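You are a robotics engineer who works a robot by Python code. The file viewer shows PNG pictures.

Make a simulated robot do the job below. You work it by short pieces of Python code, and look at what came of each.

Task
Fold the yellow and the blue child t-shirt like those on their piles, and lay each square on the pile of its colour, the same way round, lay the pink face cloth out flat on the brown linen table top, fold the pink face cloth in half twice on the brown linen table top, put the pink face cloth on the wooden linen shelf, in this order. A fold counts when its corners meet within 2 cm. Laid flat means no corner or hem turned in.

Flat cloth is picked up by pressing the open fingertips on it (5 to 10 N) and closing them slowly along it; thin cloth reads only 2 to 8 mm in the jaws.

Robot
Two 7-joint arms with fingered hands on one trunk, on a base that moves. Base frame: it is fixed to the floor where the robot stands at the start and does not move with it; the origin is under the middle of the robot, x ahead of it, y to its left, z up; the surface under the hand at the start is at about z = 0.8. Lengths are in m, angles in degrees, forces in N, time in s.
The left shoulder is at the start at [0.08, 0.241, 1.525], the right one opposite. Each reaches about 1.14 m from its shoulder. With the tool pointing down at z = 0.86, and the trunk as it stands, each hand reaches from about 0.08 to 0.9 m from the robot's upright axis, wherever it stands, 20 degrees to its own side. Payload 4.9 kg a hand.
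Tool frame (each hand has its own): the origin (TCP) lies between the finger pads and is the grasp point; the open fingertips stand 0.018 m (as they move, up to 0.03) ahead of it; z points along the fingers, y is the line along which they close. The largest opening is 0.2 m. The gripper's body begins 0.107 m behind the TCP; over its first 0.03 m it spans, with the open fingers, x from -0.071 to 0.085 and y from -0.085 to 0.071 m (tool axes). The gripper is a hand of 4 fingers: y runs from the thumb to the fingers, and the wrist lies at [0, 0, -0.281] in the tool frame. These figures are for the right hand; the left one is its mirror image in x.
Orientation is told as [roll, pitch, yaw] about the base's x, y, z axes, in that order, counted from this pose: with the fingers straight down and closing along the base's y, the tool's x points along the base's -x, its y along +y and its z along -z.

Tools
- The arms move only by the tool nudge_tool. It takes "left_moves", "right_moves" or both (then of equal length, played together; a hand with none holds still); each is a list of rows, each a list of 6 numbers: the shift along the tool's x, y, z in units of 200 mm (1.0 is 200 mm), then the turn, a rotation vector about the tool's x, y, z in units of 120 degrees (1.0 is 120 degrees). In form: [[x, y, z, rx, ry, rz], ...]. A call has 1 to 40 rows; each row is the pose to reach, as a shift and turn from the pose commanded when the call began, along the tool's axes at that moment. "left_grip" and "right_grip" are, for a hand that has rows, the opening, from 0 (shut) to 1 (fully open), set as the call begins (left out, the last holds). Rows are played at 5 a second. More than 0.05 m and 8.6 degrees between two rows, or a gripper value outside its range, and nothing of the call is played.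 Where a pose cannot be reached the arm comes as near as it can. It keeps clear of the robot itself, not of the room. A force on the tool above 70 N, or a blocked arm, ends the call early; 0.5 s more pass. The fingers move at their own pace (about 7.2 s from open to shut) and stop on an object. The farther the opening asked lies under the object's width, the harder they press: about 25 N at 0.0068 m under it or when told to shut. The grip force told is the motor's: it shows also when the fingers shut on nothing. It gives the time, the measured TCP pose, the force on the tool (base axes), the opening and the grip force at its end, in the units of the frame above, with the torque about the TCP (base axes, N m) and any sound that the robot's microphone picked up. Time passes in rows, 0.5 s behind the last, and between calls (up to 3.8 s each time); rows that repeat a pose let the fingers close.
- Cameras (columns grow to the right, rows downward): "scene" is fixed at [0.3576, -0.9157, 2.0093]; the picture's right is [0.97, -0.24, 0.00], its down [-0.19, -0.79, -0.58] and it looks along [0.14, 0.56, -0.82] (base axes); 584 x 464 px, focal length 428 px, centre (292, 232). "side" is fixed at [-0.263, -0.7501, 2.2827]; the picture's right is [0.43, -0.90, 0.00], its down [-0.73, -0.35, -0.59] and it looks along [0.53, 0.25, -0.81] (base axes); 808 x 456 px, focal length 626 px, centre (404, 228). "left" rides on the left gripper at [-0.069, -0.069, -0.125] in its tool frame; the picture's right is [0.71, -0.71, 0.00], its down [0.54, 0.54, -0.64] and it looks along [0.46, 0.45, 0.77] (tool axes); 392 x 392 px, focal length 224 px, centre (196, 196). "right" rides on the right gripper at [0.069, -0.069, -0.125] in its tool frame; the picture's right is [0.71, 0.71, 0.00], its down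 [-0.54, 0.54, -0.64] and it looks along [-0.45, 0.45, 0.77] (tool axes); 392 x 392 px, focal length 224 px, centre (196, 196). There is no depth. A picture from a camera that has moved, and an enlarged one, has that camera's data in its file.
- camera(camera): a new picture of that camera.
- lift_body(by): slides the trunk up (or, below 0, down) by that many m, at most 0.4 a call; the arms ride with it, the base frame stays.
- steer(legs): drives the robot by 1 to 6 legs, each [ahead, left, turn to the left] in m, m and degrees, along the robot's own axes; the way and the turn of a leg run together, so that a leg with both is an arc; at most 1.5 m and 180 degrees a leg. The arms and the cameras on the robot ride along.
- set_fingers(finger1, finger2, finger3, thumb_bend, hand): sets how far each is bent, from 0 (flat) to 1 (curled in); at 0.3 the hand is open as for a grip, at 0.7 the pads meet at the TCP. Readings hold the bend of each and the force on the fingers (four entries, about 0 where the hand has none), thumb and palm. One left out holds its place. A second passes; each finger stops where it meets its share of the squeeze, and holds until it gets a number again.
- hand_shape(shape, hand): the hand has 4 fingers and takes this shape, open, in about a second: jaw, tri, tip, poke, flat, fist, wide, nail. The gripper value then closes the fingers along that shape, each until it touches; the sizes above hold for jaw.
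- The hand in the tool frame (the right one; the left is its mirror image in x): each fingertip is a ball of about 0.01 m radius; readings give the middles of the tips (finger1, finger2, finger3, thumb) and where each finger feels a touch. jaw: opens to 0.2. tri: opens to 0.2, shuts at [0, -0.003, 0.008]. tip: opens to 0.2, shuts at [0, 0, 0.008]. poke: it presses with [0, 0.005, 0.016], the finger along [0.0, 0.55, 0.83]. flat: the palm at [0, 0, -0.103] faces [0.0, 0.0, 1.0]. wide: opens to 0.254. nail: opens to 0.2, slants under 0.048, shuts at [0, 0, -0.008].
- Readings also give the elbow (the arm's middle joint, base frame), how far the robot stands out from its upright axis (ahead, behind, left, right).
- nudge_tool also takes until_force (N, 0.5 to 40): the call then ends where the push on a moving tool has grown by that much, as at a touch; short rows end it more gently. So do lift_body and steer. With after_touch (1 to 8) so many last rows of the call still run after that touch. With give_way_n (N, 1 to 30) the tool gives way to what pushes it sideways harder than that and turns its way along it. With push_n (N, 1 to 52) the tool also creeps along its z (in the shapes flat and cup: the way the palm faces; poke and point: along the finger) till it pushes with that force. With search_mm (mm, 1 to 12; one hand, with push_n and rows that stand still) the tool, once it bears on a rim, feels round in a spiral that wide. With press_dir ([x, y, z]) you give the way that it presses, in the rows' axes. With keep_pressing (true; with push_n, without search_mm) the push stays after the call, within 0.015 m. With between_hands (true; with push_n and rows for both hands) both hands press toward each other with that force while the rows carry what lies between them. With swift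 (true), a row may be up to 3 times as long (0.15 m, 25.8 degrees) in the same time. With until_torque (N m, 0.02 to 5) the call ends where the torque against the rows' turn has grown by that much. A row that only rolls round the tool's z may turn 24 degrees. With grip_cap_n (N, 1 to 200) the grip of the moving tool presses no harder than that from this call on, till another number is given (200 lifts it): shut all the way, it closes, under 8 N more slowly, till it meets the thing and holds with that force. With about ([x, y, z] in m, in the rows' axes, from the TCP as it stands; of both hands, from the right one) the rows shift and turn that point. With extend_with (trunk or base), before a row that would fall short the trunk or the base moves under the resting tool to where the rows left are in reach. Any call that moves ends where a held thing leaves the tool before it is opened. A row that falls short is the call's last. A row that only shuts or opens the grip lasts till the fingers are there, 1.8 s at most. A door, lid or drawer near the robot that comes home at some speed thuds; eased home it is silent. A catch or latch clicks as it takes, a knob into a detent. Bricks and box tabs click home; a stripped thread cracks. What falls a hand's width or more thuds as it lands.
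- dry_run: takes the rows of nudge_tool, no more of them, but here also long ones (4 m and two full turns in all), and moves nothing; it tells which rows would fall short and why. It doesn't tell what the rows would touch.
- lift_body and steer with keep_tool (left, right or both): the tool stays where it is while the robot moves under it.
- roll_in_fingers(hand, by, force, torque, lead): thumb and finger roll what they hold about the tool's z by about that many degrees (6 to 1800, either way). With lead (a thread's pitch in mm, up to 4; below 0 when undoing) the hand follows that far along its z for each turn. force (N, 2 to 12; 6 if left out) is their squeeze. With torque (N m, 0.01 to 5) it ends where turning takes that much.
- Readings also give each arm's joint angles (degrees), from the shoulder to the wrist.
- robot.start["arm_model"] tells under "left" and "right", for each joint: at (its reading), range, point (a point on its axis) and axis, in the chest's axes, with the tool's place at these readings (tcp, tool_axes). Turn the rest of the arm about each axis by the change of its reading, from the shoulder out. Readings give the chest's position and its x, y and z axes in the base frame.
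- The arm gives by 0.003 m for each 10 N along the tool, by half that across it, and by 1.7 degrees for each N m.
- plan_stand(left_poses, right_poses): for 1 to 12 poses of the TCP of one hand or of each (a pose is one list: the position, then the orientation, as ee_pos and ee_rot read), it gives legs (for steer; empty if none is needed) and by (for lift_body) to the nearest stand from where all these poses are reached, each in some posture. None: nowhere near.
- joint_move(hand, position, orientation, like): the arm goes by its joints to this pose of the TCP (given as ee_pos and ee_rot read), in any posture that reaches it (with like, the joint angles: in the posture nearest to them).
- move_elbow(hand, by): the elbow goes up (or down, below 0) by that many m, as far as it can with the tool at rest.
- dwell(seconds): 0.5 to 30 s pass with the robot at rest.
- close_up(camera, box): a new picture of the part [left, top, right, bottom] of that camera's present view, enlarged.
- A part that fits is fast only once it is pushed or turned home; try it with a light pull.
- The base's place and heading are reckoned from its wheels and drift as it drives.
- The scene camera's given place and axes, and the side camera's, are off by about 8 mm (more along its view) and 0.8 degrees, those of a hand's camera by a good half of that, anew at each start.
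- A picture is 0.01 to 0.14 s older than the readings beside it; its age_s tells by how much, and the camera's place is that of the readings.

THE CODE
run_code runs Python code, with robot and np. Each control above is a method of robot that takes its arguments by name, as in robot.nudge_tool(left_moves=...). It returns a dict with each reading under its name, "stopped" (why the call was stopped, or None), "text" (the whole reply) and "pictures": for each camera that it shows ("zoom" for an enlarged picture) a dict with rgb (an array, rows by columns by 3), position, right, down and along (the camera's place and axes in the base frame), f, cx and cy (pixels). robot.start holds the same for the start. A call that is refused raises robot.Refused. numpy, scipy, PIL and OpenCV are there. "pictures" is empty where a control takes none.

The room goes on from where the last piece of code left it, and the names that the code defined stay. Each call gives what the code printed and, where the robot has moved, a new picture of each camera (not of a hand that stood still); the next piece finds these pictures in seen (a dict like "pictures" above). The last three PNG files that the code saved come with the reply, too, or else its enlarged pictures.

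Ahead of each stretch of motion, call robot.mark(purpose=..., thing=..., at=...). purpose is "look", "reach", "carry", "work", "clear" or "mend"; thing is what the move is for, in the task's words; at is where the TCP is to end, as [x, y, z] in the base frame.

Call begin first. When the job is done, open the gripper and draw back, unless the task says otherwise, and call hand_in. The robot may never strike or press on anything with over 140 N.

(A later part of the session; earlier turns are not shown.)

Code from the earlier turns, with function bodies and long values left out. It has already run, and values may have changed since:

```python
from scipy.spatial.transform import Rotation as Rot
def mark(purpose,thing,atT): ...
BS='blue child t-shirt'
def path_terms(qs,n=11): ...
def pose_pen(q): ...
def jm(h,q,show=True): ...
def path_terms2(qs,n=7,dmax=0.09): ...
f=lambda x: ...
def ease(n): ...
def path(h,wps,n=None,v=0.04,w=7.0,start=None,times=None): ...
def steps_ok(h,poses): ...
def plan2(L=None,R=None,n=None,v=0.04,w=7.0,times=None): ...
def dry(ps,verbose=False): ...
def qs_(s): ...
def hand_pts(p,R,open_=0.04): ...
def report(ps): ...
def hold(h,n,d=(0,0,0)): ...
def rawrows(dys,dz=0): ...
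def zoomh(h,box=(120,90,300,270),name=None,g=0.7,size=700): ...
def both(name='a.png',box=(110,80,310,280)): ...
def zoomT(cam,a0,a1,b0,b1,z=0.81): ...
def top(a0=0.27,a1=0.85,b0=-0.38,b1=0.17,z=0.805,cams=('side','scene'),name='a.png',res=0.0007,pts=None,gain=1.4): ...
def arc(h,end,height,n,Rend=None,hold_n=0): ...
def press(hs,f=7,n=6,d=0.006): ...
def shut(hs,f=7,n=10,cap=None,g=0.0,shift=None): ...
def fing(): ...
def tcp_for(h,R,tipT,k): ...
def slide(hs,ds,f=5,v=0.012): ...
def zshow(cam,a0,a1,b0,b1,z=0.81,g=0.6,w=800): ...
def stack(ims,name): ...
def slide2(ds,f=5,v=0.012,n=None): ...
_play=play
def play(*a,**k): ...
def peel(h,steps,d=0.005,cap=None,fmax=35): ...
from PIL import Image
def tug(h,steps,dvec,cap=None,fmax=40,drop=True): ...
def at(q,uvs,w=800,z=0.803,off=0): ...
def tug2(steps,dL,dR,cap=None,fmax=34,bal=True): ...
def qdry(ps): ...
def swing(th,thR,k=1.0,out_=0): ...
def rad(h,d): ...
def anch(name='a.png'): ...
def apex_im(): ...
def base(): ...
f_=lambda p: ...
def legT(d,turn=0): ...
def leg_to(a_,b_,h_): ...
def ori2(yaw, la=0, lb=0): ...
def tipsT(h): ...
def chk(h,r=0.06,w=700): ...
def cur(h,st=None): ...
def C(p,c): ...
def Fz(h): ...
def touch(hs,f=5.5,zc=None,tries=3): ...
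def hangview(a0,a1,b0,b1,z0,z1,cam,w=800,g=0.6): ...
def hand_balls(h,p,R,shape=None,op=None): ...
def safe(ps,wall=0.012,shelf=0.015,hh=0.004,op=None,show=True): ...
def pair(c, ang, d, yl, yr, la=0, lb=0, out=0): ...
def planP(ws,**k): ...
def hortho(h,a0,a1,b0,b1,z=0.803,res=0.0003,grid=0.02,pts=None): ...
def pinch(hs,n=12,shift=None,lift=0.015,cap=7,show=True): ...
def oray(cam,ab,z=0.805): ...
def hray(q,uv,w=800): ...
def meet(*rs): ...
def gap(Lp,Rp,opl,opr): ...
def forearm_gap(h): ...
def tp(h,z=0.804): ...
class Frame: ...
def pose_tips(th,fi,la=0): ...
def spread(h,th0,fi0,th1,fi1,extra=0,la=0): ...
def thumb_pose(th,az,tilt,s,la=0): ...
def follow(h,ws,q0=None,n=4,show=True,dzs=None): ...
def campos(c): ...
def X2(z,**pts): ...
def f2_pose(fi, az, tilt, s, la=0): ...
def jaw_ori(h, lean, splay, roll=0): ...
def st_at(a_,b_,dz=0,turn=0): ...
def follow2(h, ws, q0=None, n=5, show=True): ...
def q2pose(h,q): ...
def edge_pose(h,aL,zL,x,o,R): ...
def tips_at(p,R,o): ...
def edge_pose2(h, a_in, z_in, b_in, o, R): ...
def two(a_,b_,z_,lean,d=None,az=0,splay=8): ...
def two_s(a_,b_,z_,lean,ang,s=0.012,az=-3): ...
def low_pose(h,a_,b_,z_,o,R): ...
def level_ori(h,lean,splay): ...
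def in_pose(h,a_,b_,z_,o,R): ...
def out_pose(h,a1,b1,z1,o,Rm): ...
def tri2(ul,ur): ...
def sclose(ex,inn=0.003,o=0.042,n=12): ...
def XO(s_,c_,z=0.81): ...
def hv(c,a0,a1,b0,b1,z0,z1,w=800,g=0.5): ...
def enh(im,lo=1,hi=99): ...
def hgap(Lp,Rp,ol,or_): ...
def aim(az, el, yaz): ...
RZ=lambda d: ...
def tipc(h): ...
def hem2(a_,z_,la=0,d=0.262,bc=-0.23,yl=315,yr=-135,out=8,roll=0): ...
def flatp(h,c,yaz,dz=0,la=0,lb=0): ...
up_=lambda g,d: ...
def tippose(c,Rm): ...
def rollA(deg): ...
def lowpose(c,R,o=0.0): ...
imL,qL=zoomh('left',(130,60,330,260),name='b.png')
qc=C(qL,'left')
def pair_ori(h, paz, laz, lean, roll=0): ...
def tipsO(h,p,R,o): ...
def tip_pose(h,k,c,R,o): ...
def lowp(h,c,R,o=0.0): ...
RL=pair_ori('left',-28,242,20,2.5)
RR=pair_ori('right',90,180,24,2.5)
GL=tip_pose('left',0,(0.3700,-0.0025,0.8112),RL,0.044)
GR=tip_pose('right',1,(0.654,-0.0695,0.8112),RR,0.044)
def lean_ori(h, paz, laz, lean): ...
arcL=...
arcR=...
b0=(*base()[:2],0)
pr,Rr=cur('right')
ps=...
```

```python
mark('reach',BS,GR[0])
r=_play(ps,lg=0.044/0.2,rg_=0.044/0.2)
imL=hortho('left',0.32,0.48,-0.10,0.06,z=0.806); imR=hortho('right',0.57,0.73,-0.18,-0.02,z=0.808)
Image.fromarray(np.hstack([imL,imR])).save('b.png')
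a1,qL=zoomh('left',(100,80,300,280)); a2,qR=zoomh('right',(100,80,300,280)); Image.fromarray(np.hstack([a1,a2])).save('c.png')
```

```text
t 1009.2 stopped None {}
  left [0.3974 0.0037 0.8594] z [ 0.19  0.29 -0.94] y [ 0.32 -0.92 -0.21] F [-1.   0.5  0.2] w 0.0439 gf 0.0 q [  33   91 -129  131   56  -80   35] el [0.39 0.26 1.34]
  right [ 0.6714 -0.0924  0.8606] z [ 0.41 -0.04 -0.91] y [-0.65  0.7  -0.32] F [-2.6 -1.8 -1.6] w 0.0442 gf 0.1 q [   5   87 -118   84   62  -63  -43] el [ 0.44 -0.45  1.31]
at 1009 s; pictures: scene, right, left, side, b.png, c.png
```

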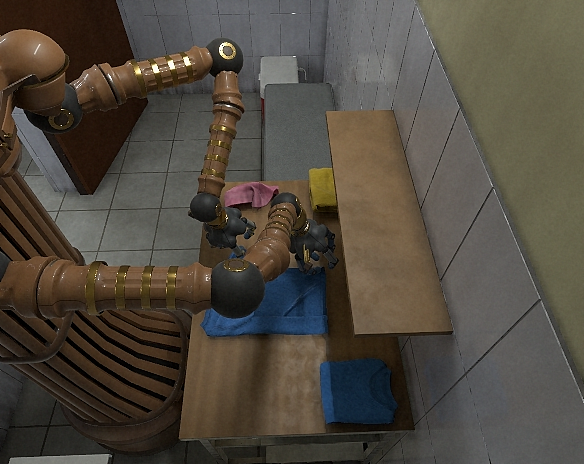

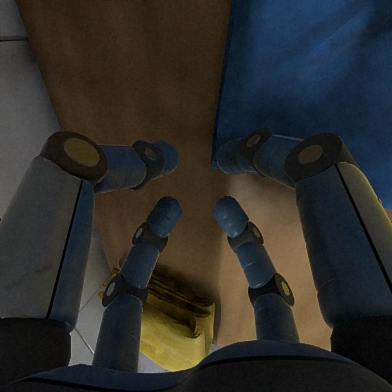

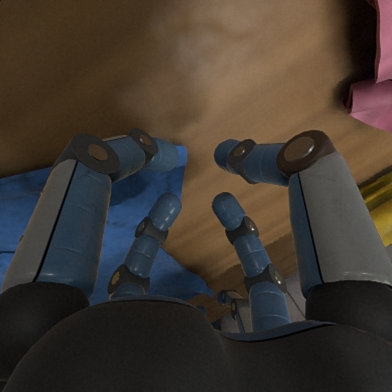

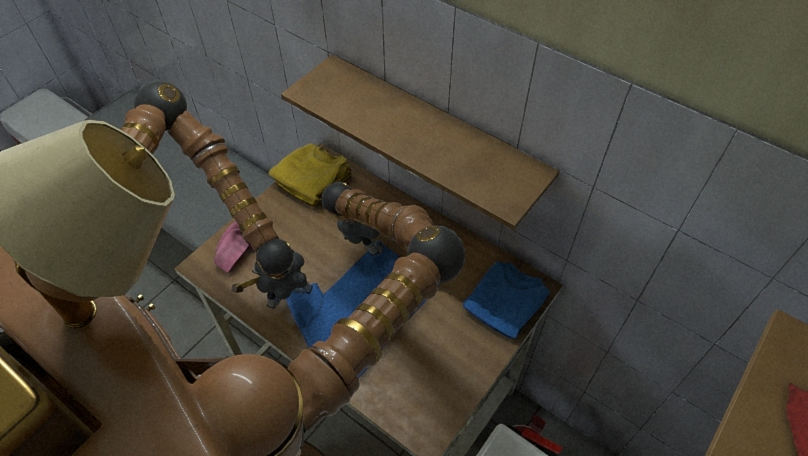

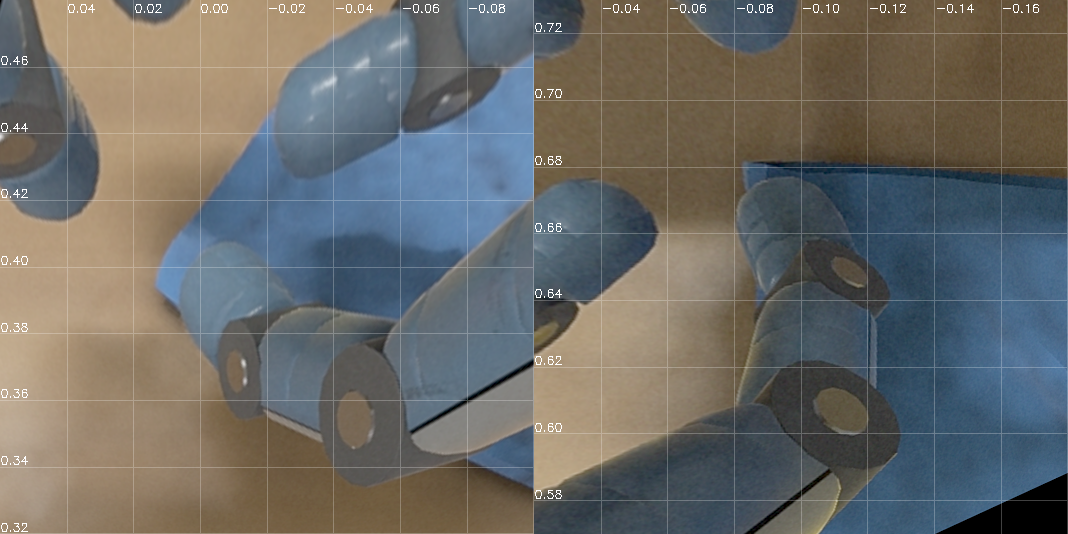

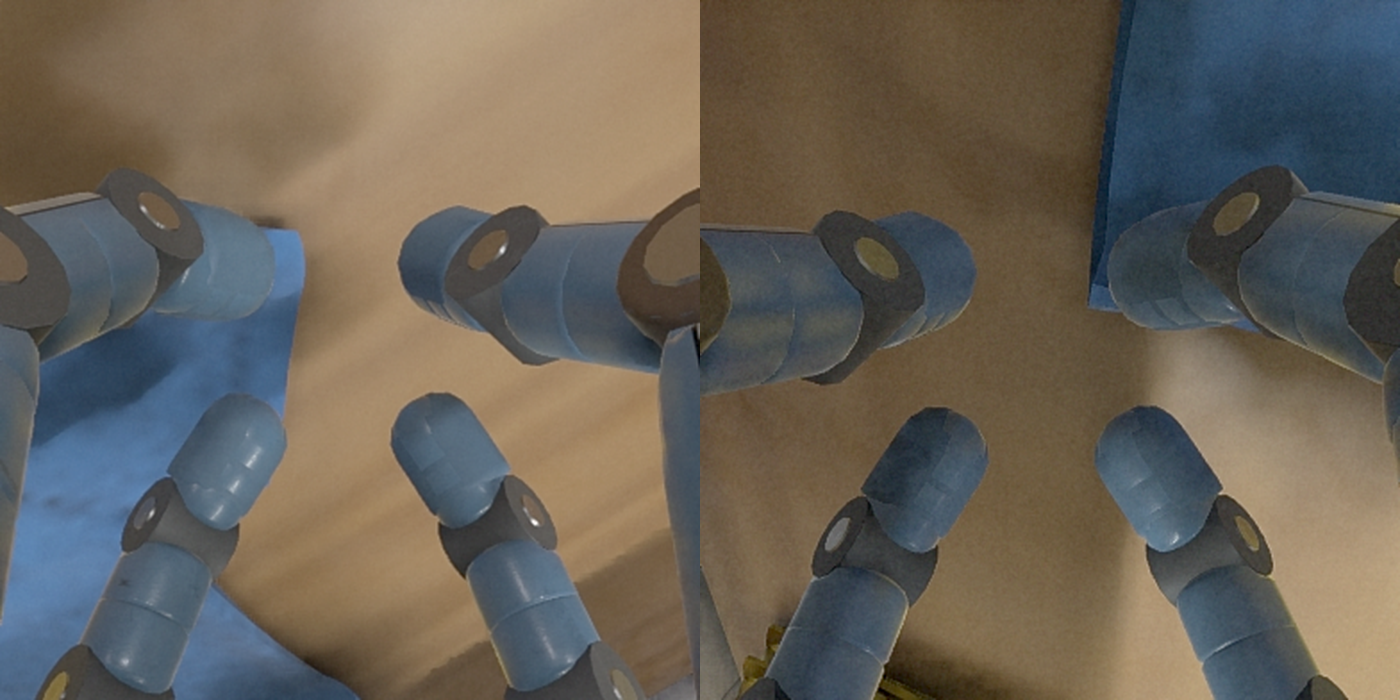

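```python
GL=tip_pose('left',0,(0.3705,-0.0030,0.8114),RL,0.044); GR=tip_pose('right',1,(0.657,-0.073,0.8114),RR,0.044)
ps=plan2(L=[GL],R=[GR],n=4)
r=_play(ps)
print(tipsT('left').round(4)); print(tipsT('right').round(4)); fing()
a1,qL=zoomh('left',(100,80,300,280)); a2,qR=zoomh('right',(100,80,300,280)); Image.fromarray(np.hstack([a1,a2])).save('c.png')
```

```text
t 1011.2 stopped None {}
  left [0.3994 0.0017 0.8279] z [ 0.2   0.28 -0.94] y [ 0.32 -0.92 -0.21] F [0.4 0.8 0.3] w 0.0439 gf 0.0 q [  32   88 -132  128   53  -79   36] el [0.39 0.25 1.32]
  right [ 0.6744 -0.0942  0.829 ] z [ 0.41 -0.04 -0.91] y [-0.65  0.7  -0.32] F [-3.1 -2.   1.9] w 0.0442 gf 0.0 q [   5   84 -119   81   60  -61  -43] el [ 0.43 -0.44  1.29]
[[ 0.3714 -0.0045  0.8116]
 [ 0.4111 -0.025   0.8143]
 [ 0.4308  0.0126  0.829 ]
 [ 0.3908  0.0324  0.8275]]
[[ 0.6576 -0.1177  0.813 ]
 [ 0.6575 -0.0727  0.8119]
 [ 0.6984 -0.0726  0.8296]
 [ 0.6985 -0.1162  0.8315]]
  left ff [0.1, 0.0, 0.1, 0.0, 0.0, 0.0] tips [[-32, 0, 8], [0, 31, 8], [32, 0, 8], [0, -31, 7]]
  right ff [0.1, 0.0, 0.1, 0.1, 0.1, 0.0] tips [[32, 0, 9], [0, 31, 8], [-31, -1, 8], [0, -32, 8]]
at 1011 s; pictures: scene, right, left, side, c.png
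```

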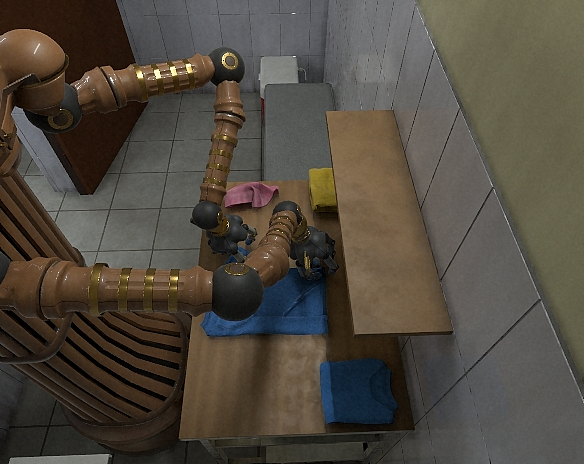

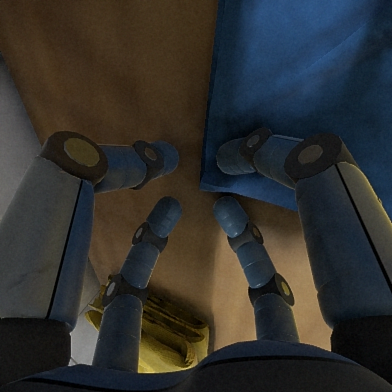

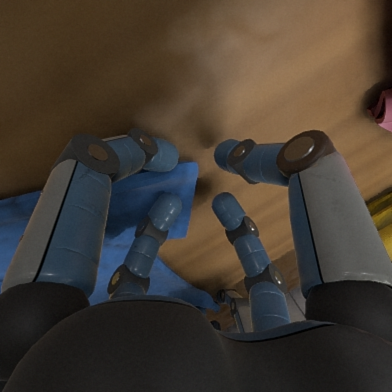

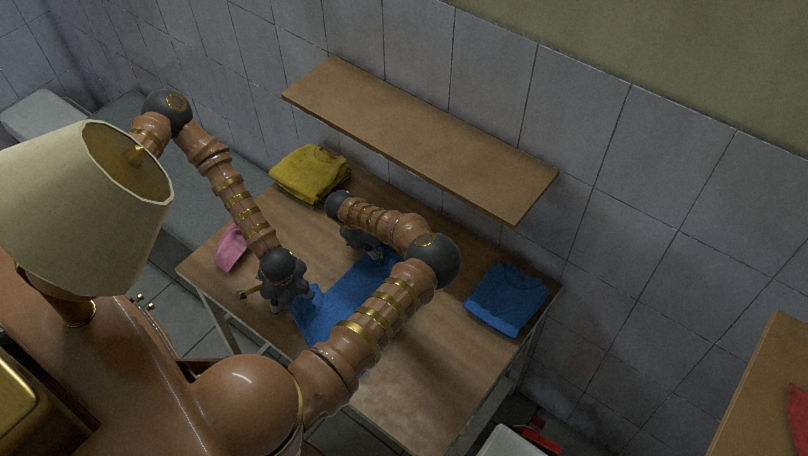

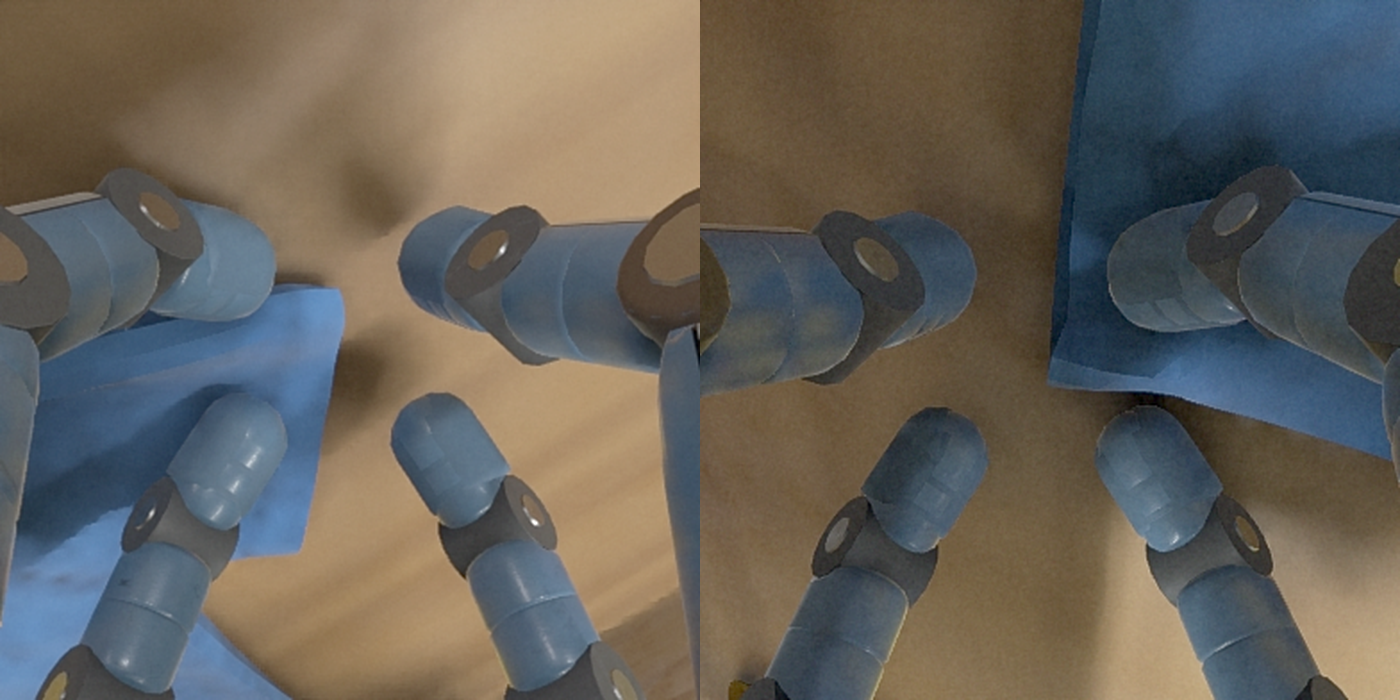

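```python
def eclose(h,kout,o=0.044,inn=0.004,dz=0.0025,late=0.002,n=12,f=0.8):
    p,Rm=cur(h); T0=tipsO(h,p,Rm,o); T1=tipsO(h,p,Rm,0.004)
    d=T0[:2].mean(0)-T1[:2].mean(0); u=T0[1-kout]-T0[kout]; u[2]=0; u/=np.linalg.norm(u)
    d[:2]*=f; d=d+inn*u; d[2]+=dz
    return [(p+d*min(1,(k+1)/7)+np.array([0,0,late])*max(0,min(1,(k-5)/3)),Rm) for k in range(n)]
ps={'left':eclose('left',0,dz=0.002),'right':eclose('right',1,dz=0.002)}
mark('work',BS,ps['right'][-1][0])
r=_play(ps,lg=0,rg_=0,grip_cap_n=8)
print(tipsT('left').round(4)); print(tipsT('right').round(4)); fing()
ps=plan2(L=[arcL[0]],R=[arcR[0]],n=5)
r=_play(ps)
a1,qL=zoomh('left',(100,80,300,280)); a2,qR=zoomh('right',(100,80,300,280)); Image.fromarray(np.hstack([a1,a2])).save('c.png')
top(0.25,0.75,-0.35,0.10,z=0.81,res=0.0006)
```

```text
t 1013.7 stopped None {}
  left [ 0.3976 -0.0092  0.8278] z [ 0.2   0.28 -0.94] y [ 0.32 -0.92 -0.21] F [-0.6 -0.   2.3] w 0.0 gf 7.8 q [  31   88 -131  128   53  -80   36] el [0.39 0.24 1.31]
  right [ 0.6641 -0.0987  0.8276] z [ 0.41 -0.04 -0.91] y [-0.64  0.7  -0.32] F [-1.7 -1.1  1.6] w 0.0 gf 8.0 q [   5   85 -120   84   60  -61  -41] el [ 0.44 -0.45  1.3 ]
[[ 0.3896 -0.0084  0.8124]
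 [ 0.4049 -0.0168  0.8138]
 [ 0.4092 -0.0055  0.8184]
 [ 0.3979  0.0013  0.8181]]
[[ 0.6645 -0.1101  0.8128]
 [ 0.6629 -0.0917  0.8138]
 [ 0.6755 -0.0921  0.8188]
 [ 0.6753 -0.1062  0.8201]]
  left ff [0.1, 0.1, 0.1, 0.0, 0.1, 0.0] tips [[-12, 0, 13], [1, 12, 12], [9, 2, 12], [0, -8, 12]]
  right ff [0.1, 0.0, 0.0, 0.0, 0.0, 0.1] tips [[12, -3, 14], [-1, 10, 12], [-10, 0, 12], [0, -10, 12]]
t 1015.0 stopped None {}
  left [ 0.3839 -0.0263  0.8588] z [ 0.15  0.23 -0.96] y [ 0.19 -0.96 -0.2 ] F [ 0.1 -1.2 -0.9] w 0.0 gf 7.7 q [  31   92 -128  132   59  -77   29] el [0.39 0.24 1.34]
  right [ 0.6584 -0.0931  0.844 ] z [ 0.41 -0.05 -0.91] y [-0.65  0.69 -0.32] F [-1.7 -1.9 -1. ] w 0.0 gf 3.5 q [   5   86 -119   85   60  -63  -41] el [ 0.44 -0.45  1.31]
at 1016 s; pictures: scene, right, left, side, c.png, a.png
```

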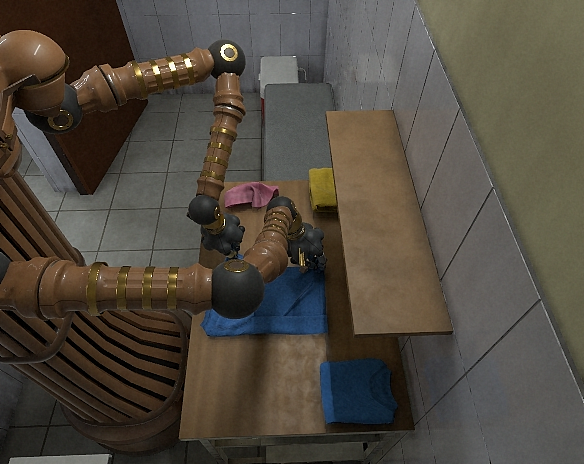

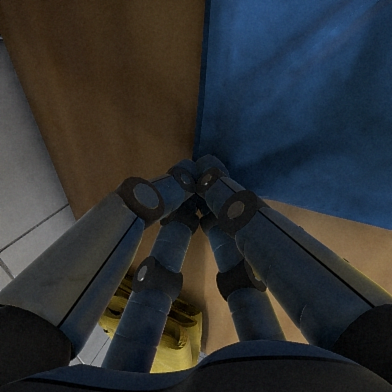

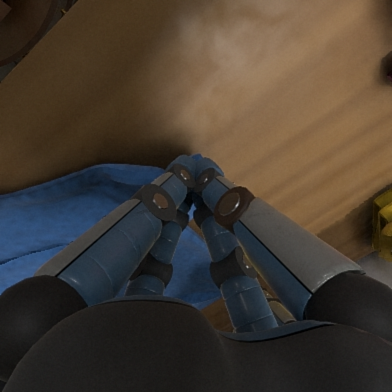

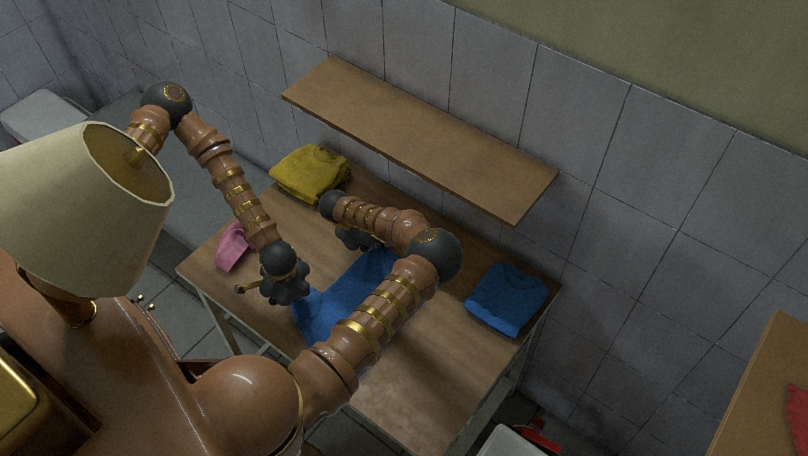

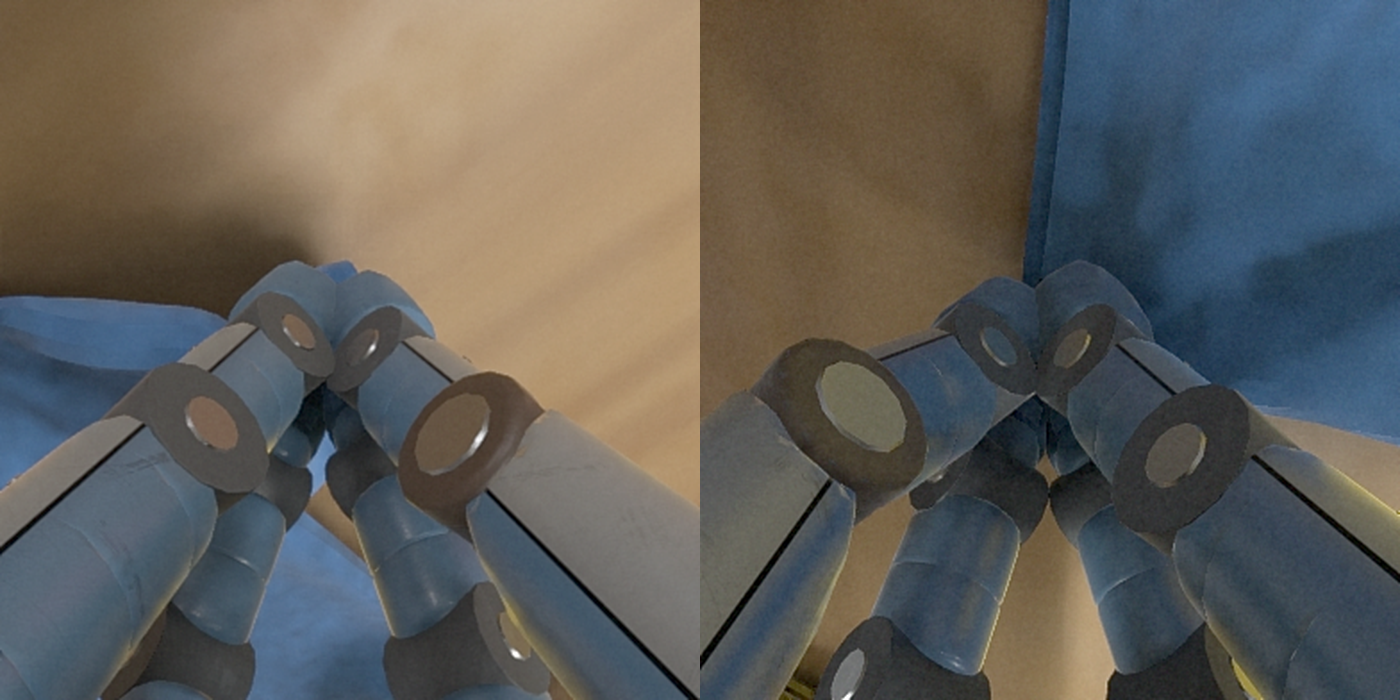

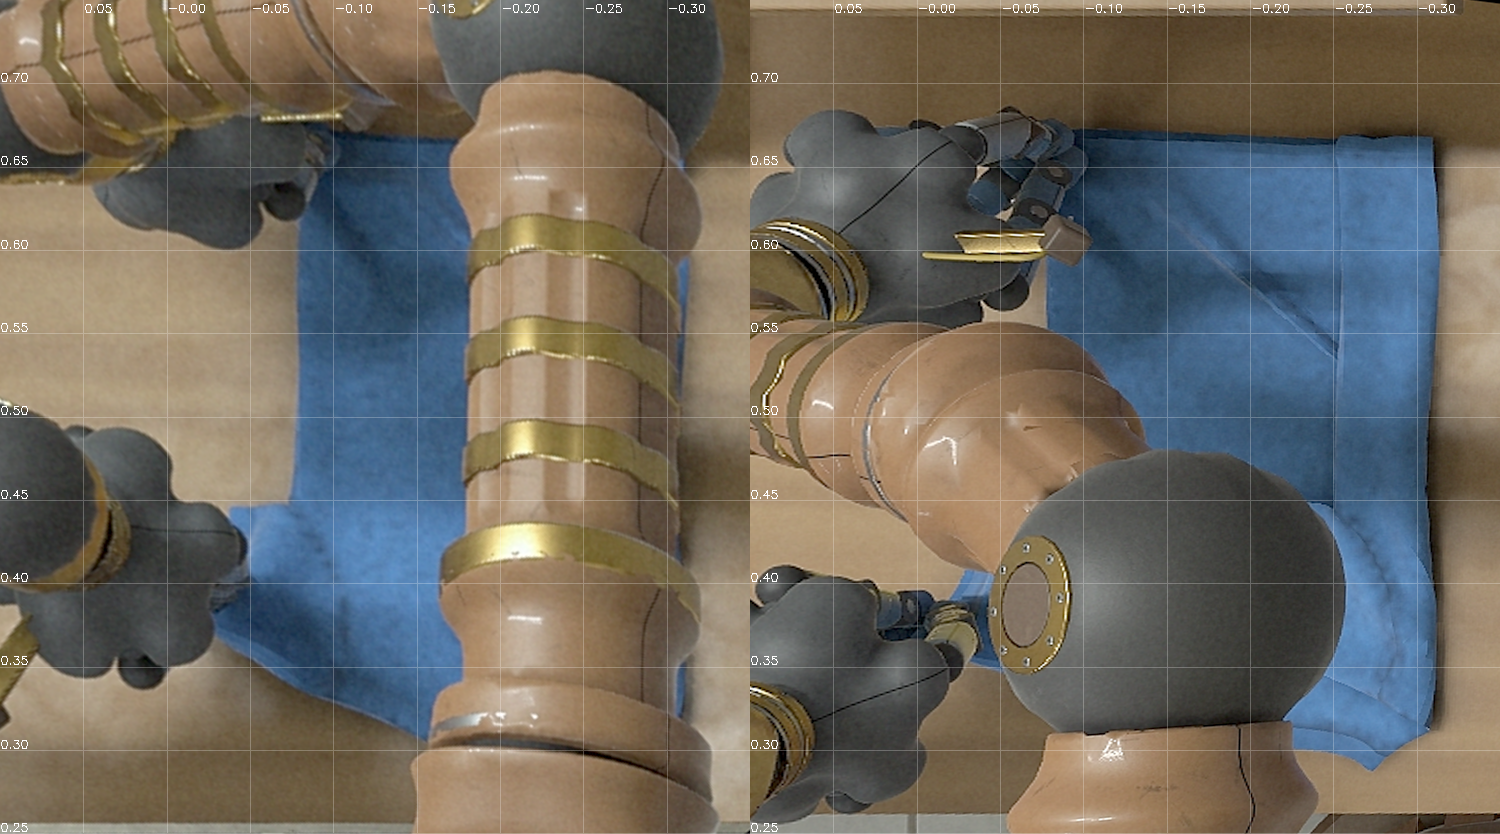

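```python
fing(); print(tipsT('right').round(4))
imR=hortho('right',0.57,0.73,-0.18,-0.02,z=0.806); Image.fromarray(imR).save('b.png')
a1,q1=zshow('scene',0.60,0.72,-0.15,-0.04,z=0.82); a2,q2=zshow('side',0.60,0.72,-0.15,-0.04,z=0.82)
print(a1.shape,a2.shape)
Image.fromarray(a1).save('a.png'); Image.fromarray(a2).save('c.png')
```

```text
left ff [0.0, 0.0, 0.1, 0.0, 0.0, 0.0] tips [[-12, 0, 13], [1, 13, 13], [9, 2, 12], [0, -8, 12]]
  right ff [0.1, 0.0, 0.0, 0.1, 0.0, 0.0] tips [[12, -1, 14], [-1, 11, 14], [-9, 1, 13], [0, -9, 12]]
[[ 0.6564 -0.1032  0.8288]
 [ 0.6574 -0.0856  0.8281]
 [ 0.6691 -0.0864  0.8342]
 [ 0.6687 -0.0999  0.8355]]
(635, 800, 3) (451, 800, 3)
at 1020 s; pictures: b.png, a.png, c.png
```

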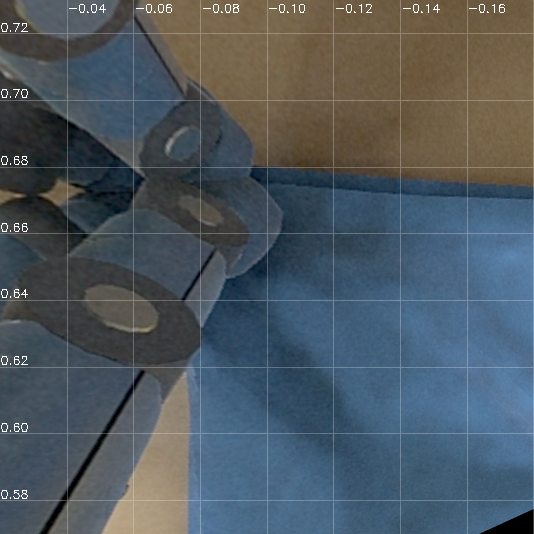

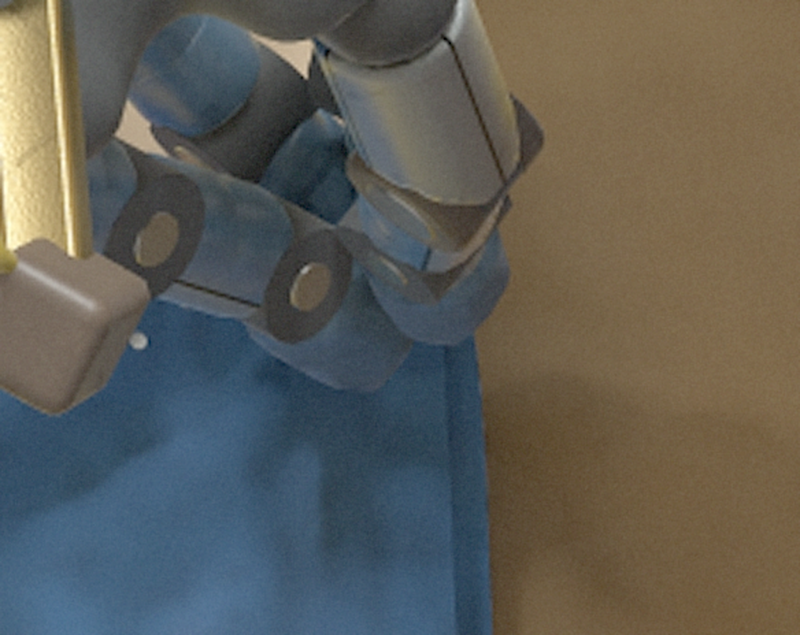

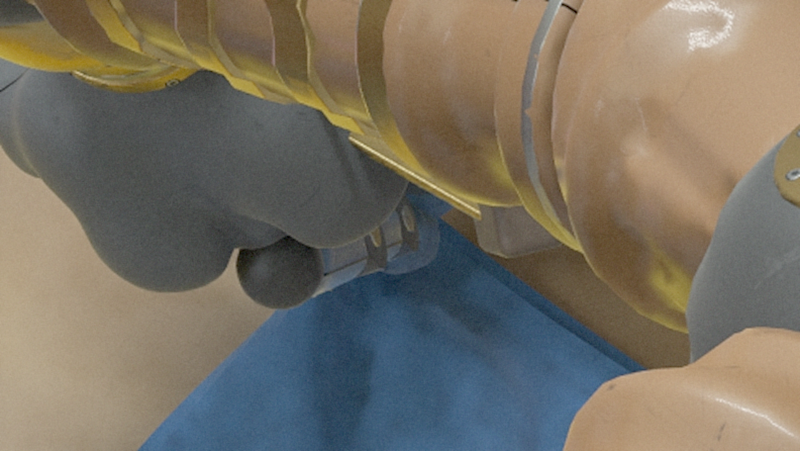

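```python
ps=plan2(L=arcL[1:],R=arcR[1:],n=20)
safe(ps); mark('work',BS,arcL[-1][0])
r=_play(ps)
a1,qL=zoomh('left',(40,20,360,340)); a2,qR=zoomh('right',(40,20,360,340)); Image.fromarray(np.hstack([a1,a2])).save('c.png')
top(0.25,0.75,-0.37,0.0,z=0.81,res=0.0006)
```

```text
left 20 rows; wall gap 0.415 shelf gap 0.271 zmin 0.824
right 20 rows; wall gap 0.172 shelf gap 0.096 zmin 0.810
hand-hand gap 0.081
t 1024.9 stopped None {}
  left [ 0.3838 -0.268   0.8436] z [ 0.22  0.22 -0.95] y [-0.96 -0.14 -0.25] F [-1.  -1.   0.8] w 0.0 gf 3.0 q [  -6   94 -128  111   73  -71  -48] el [ 0.43 -0.04  1.37]
  right [ 0.6619 -0.194   0.8353] z [ 0.4   0.31 -0.86] y [-0.65  0.76 -0.03] F [-2.5 -0.   0.7] w 0.0 gf 2.9 q [  30   82 -119   98   49  -41  -41] el [ 0.39 -0.63  1.27]
at 1025 s; pictures: scene, right, left, side, c.png, a.png
```

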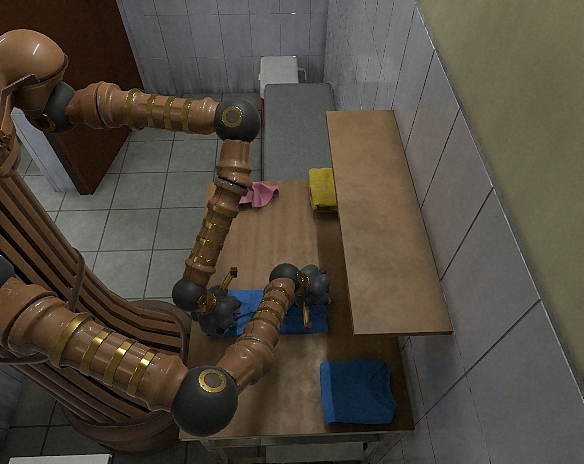

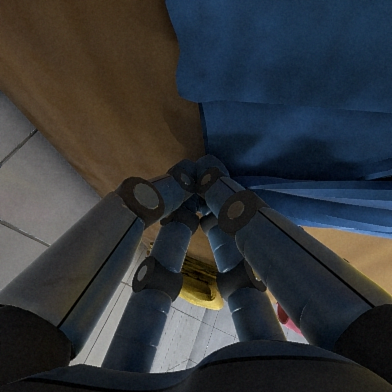

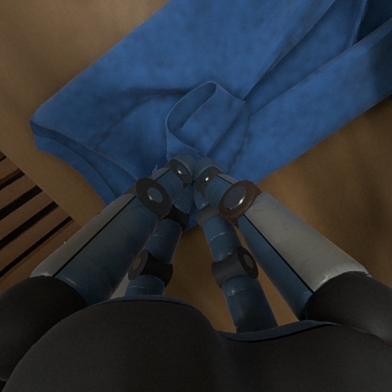

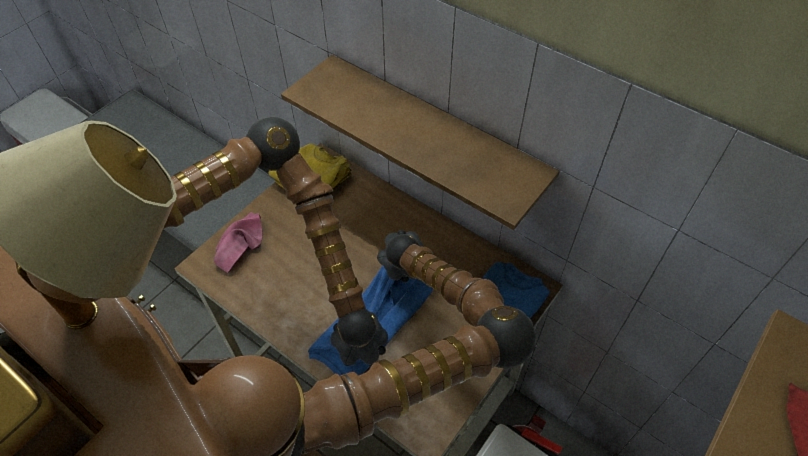

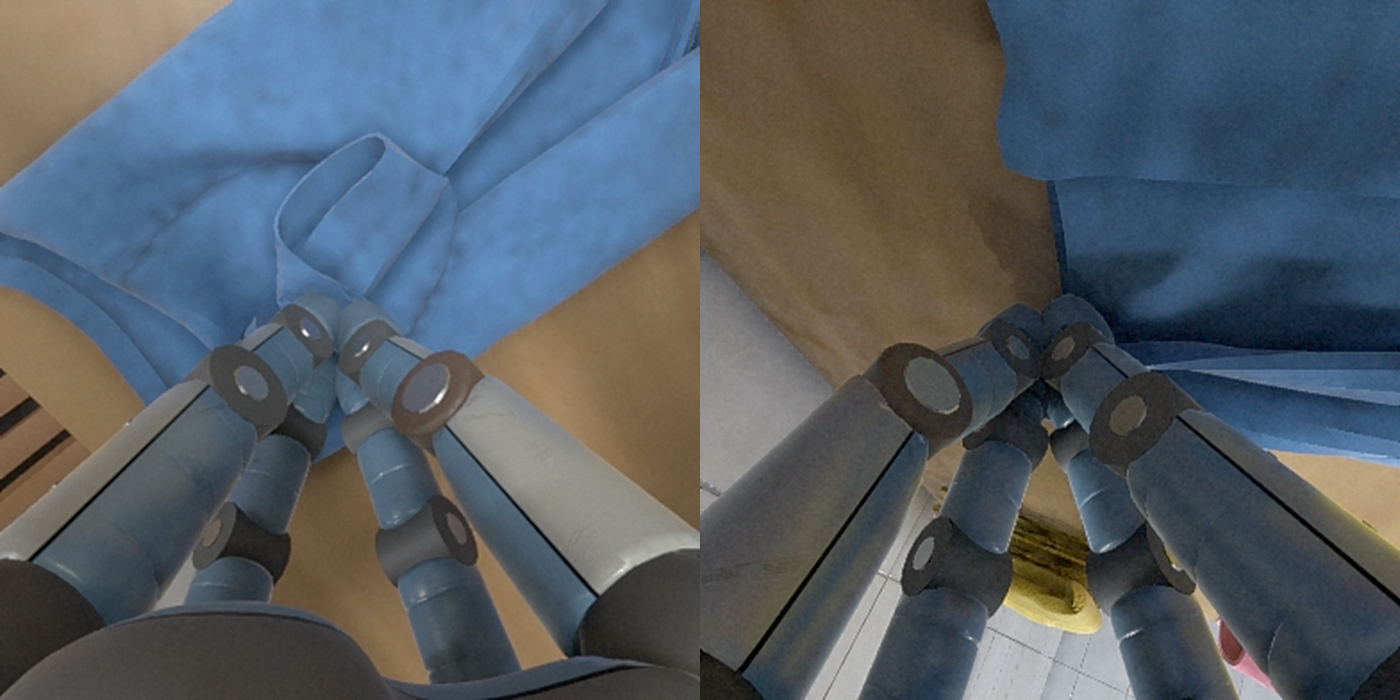

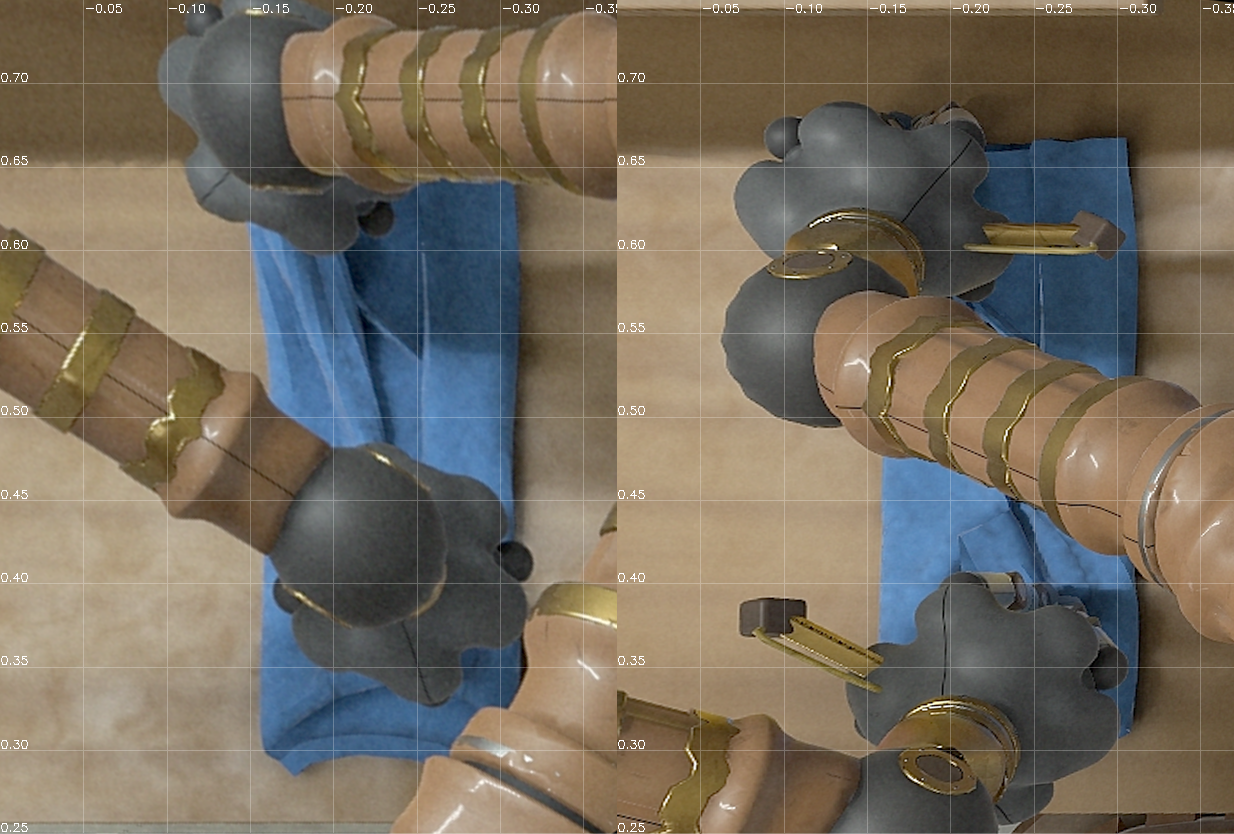

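```python
imL=hortho('left',0.27,0.62,-0.34,-0.10,z=0.812,res=0.0004); Image.fromarray(imL).save('b.png')
a1,qL=zoomh('left',(120,50,300,230),size=900,name='c.png')
a1,q1=zshow('side',0.45,0.66,-0.30,-0.12,z=0.82,w=1000); Image.fromarray(a1).save('a.png')
print(tipsT('left').round(4)); print(tipsT('right').round(4))
```

```text
[[ 0.3844 -0.2534  0.8318]
 [ 0.3741 -0.2686  0.8286]
 [ 0.386  -0.2757  0.8288]
 [ 0.3954 -0.2632  0.8348]]
[[ 0.66   -0.1974  0.8174]
 [ 0.661  -0.181   0.8235]
 [ 0.6726 -0.184   0.8288]
 [ 0.6723 -0.1969  0.8248]]
at 1025 s; pictures: b.png, c.png, a.png
```

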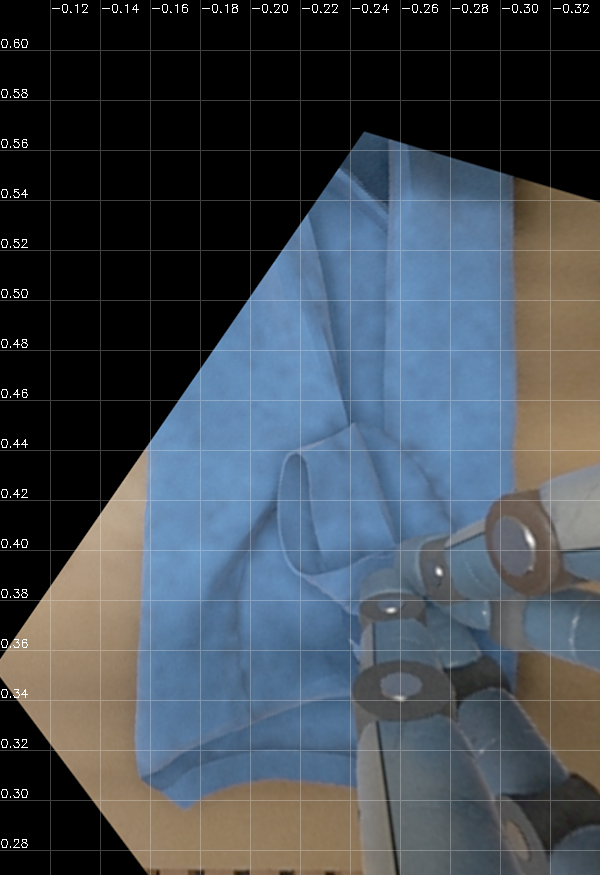

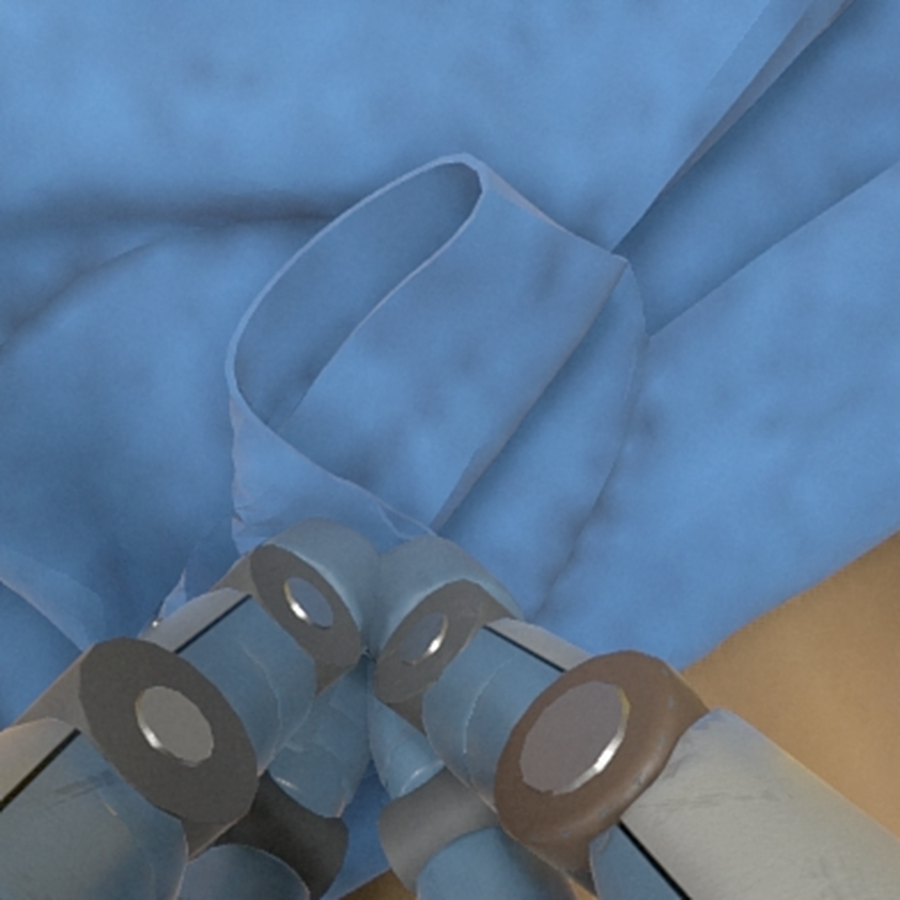

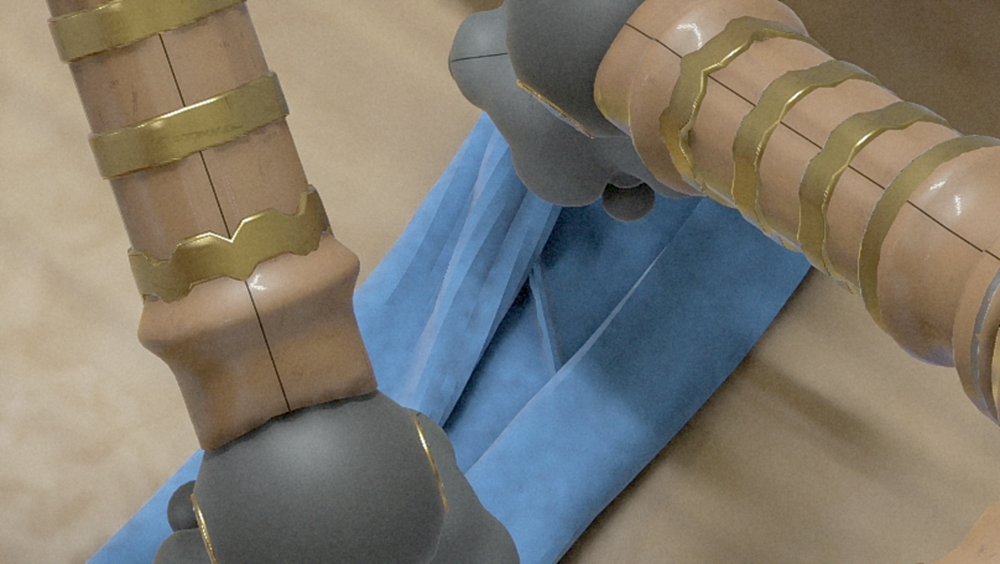

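```python
RLe=cur('left')[1]; RRe=cur('right')[1]
RLm=lean_ori('left',-112,215,14)
wl=[lowp('left',(0.379,-0.238,0.853),RLm),lowp('left',(0.379,-0.200,0.868),RLm),lowp('left',(0.380,-0.217,0.850),RLm),lowp('left',(0.381,-0.227,0.834),RLe)]
wr=[lowp('right',(0.663,-0.178,0.836),RRe),lowp('right',(0.667,-0.156,0.842),RRe),lowp('right',(0.668,-0.164,0.834),RRe),lowp('right',(0.668,-0.169,0.826),RRe)]
ps=plan2(L=wl,R=wr,n=14); safe(ps)
mark('work',BS,wl[-1][0])
r=_play(ps)
imL=hortho('left',0.27,0.62,-0.34,-0.10,z=0.812,res=0.0005); Image.fromarray(imL).save('b.png')
a1,qL=zoomh('left',(80,20,320,260)); a2,qR=zoomh('right',(100,80,380,360)); Image.fromarray(np.hstack([a1,a2])).save('c.png')
top(0.25,0.75,-0.37,0.0,z=0.81,res=0.0006)
```

```text
left 14 rows; wall gap 0.421 shelf gap 0.284 zmin 0.822
right 14 rows; wall gap 0.162 shelf gap 0.102 zmin 0.810
hand-hand gap 0.092
t 1028.0 stopped None {}
  left [ 0.3848 -0.2324  0.8422] z [ 0.22  0.22 -0.95] y [-0.96 -0.14 -0.25] F [-1.1  0.4  0.3] w 0.0 gf 3.7 q [  -3   96 -130  115   71  -69  -46] el [ 0.44 -0.01  1.38]
  right [ 0.6706 -0.1728  0.8353] z [ 0.4   0.31 -0.86] y [-0.65  0.76 -0.03] F [-1.6  1.  -0.4] w 0.0 gf 3.9 q [  27   81 -118   95   50  -41  -41] el [ 0.4  -0.61  1.27]
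at 1028 s; pictures: scene, right, left, side, b.png, c.png, a.png
```

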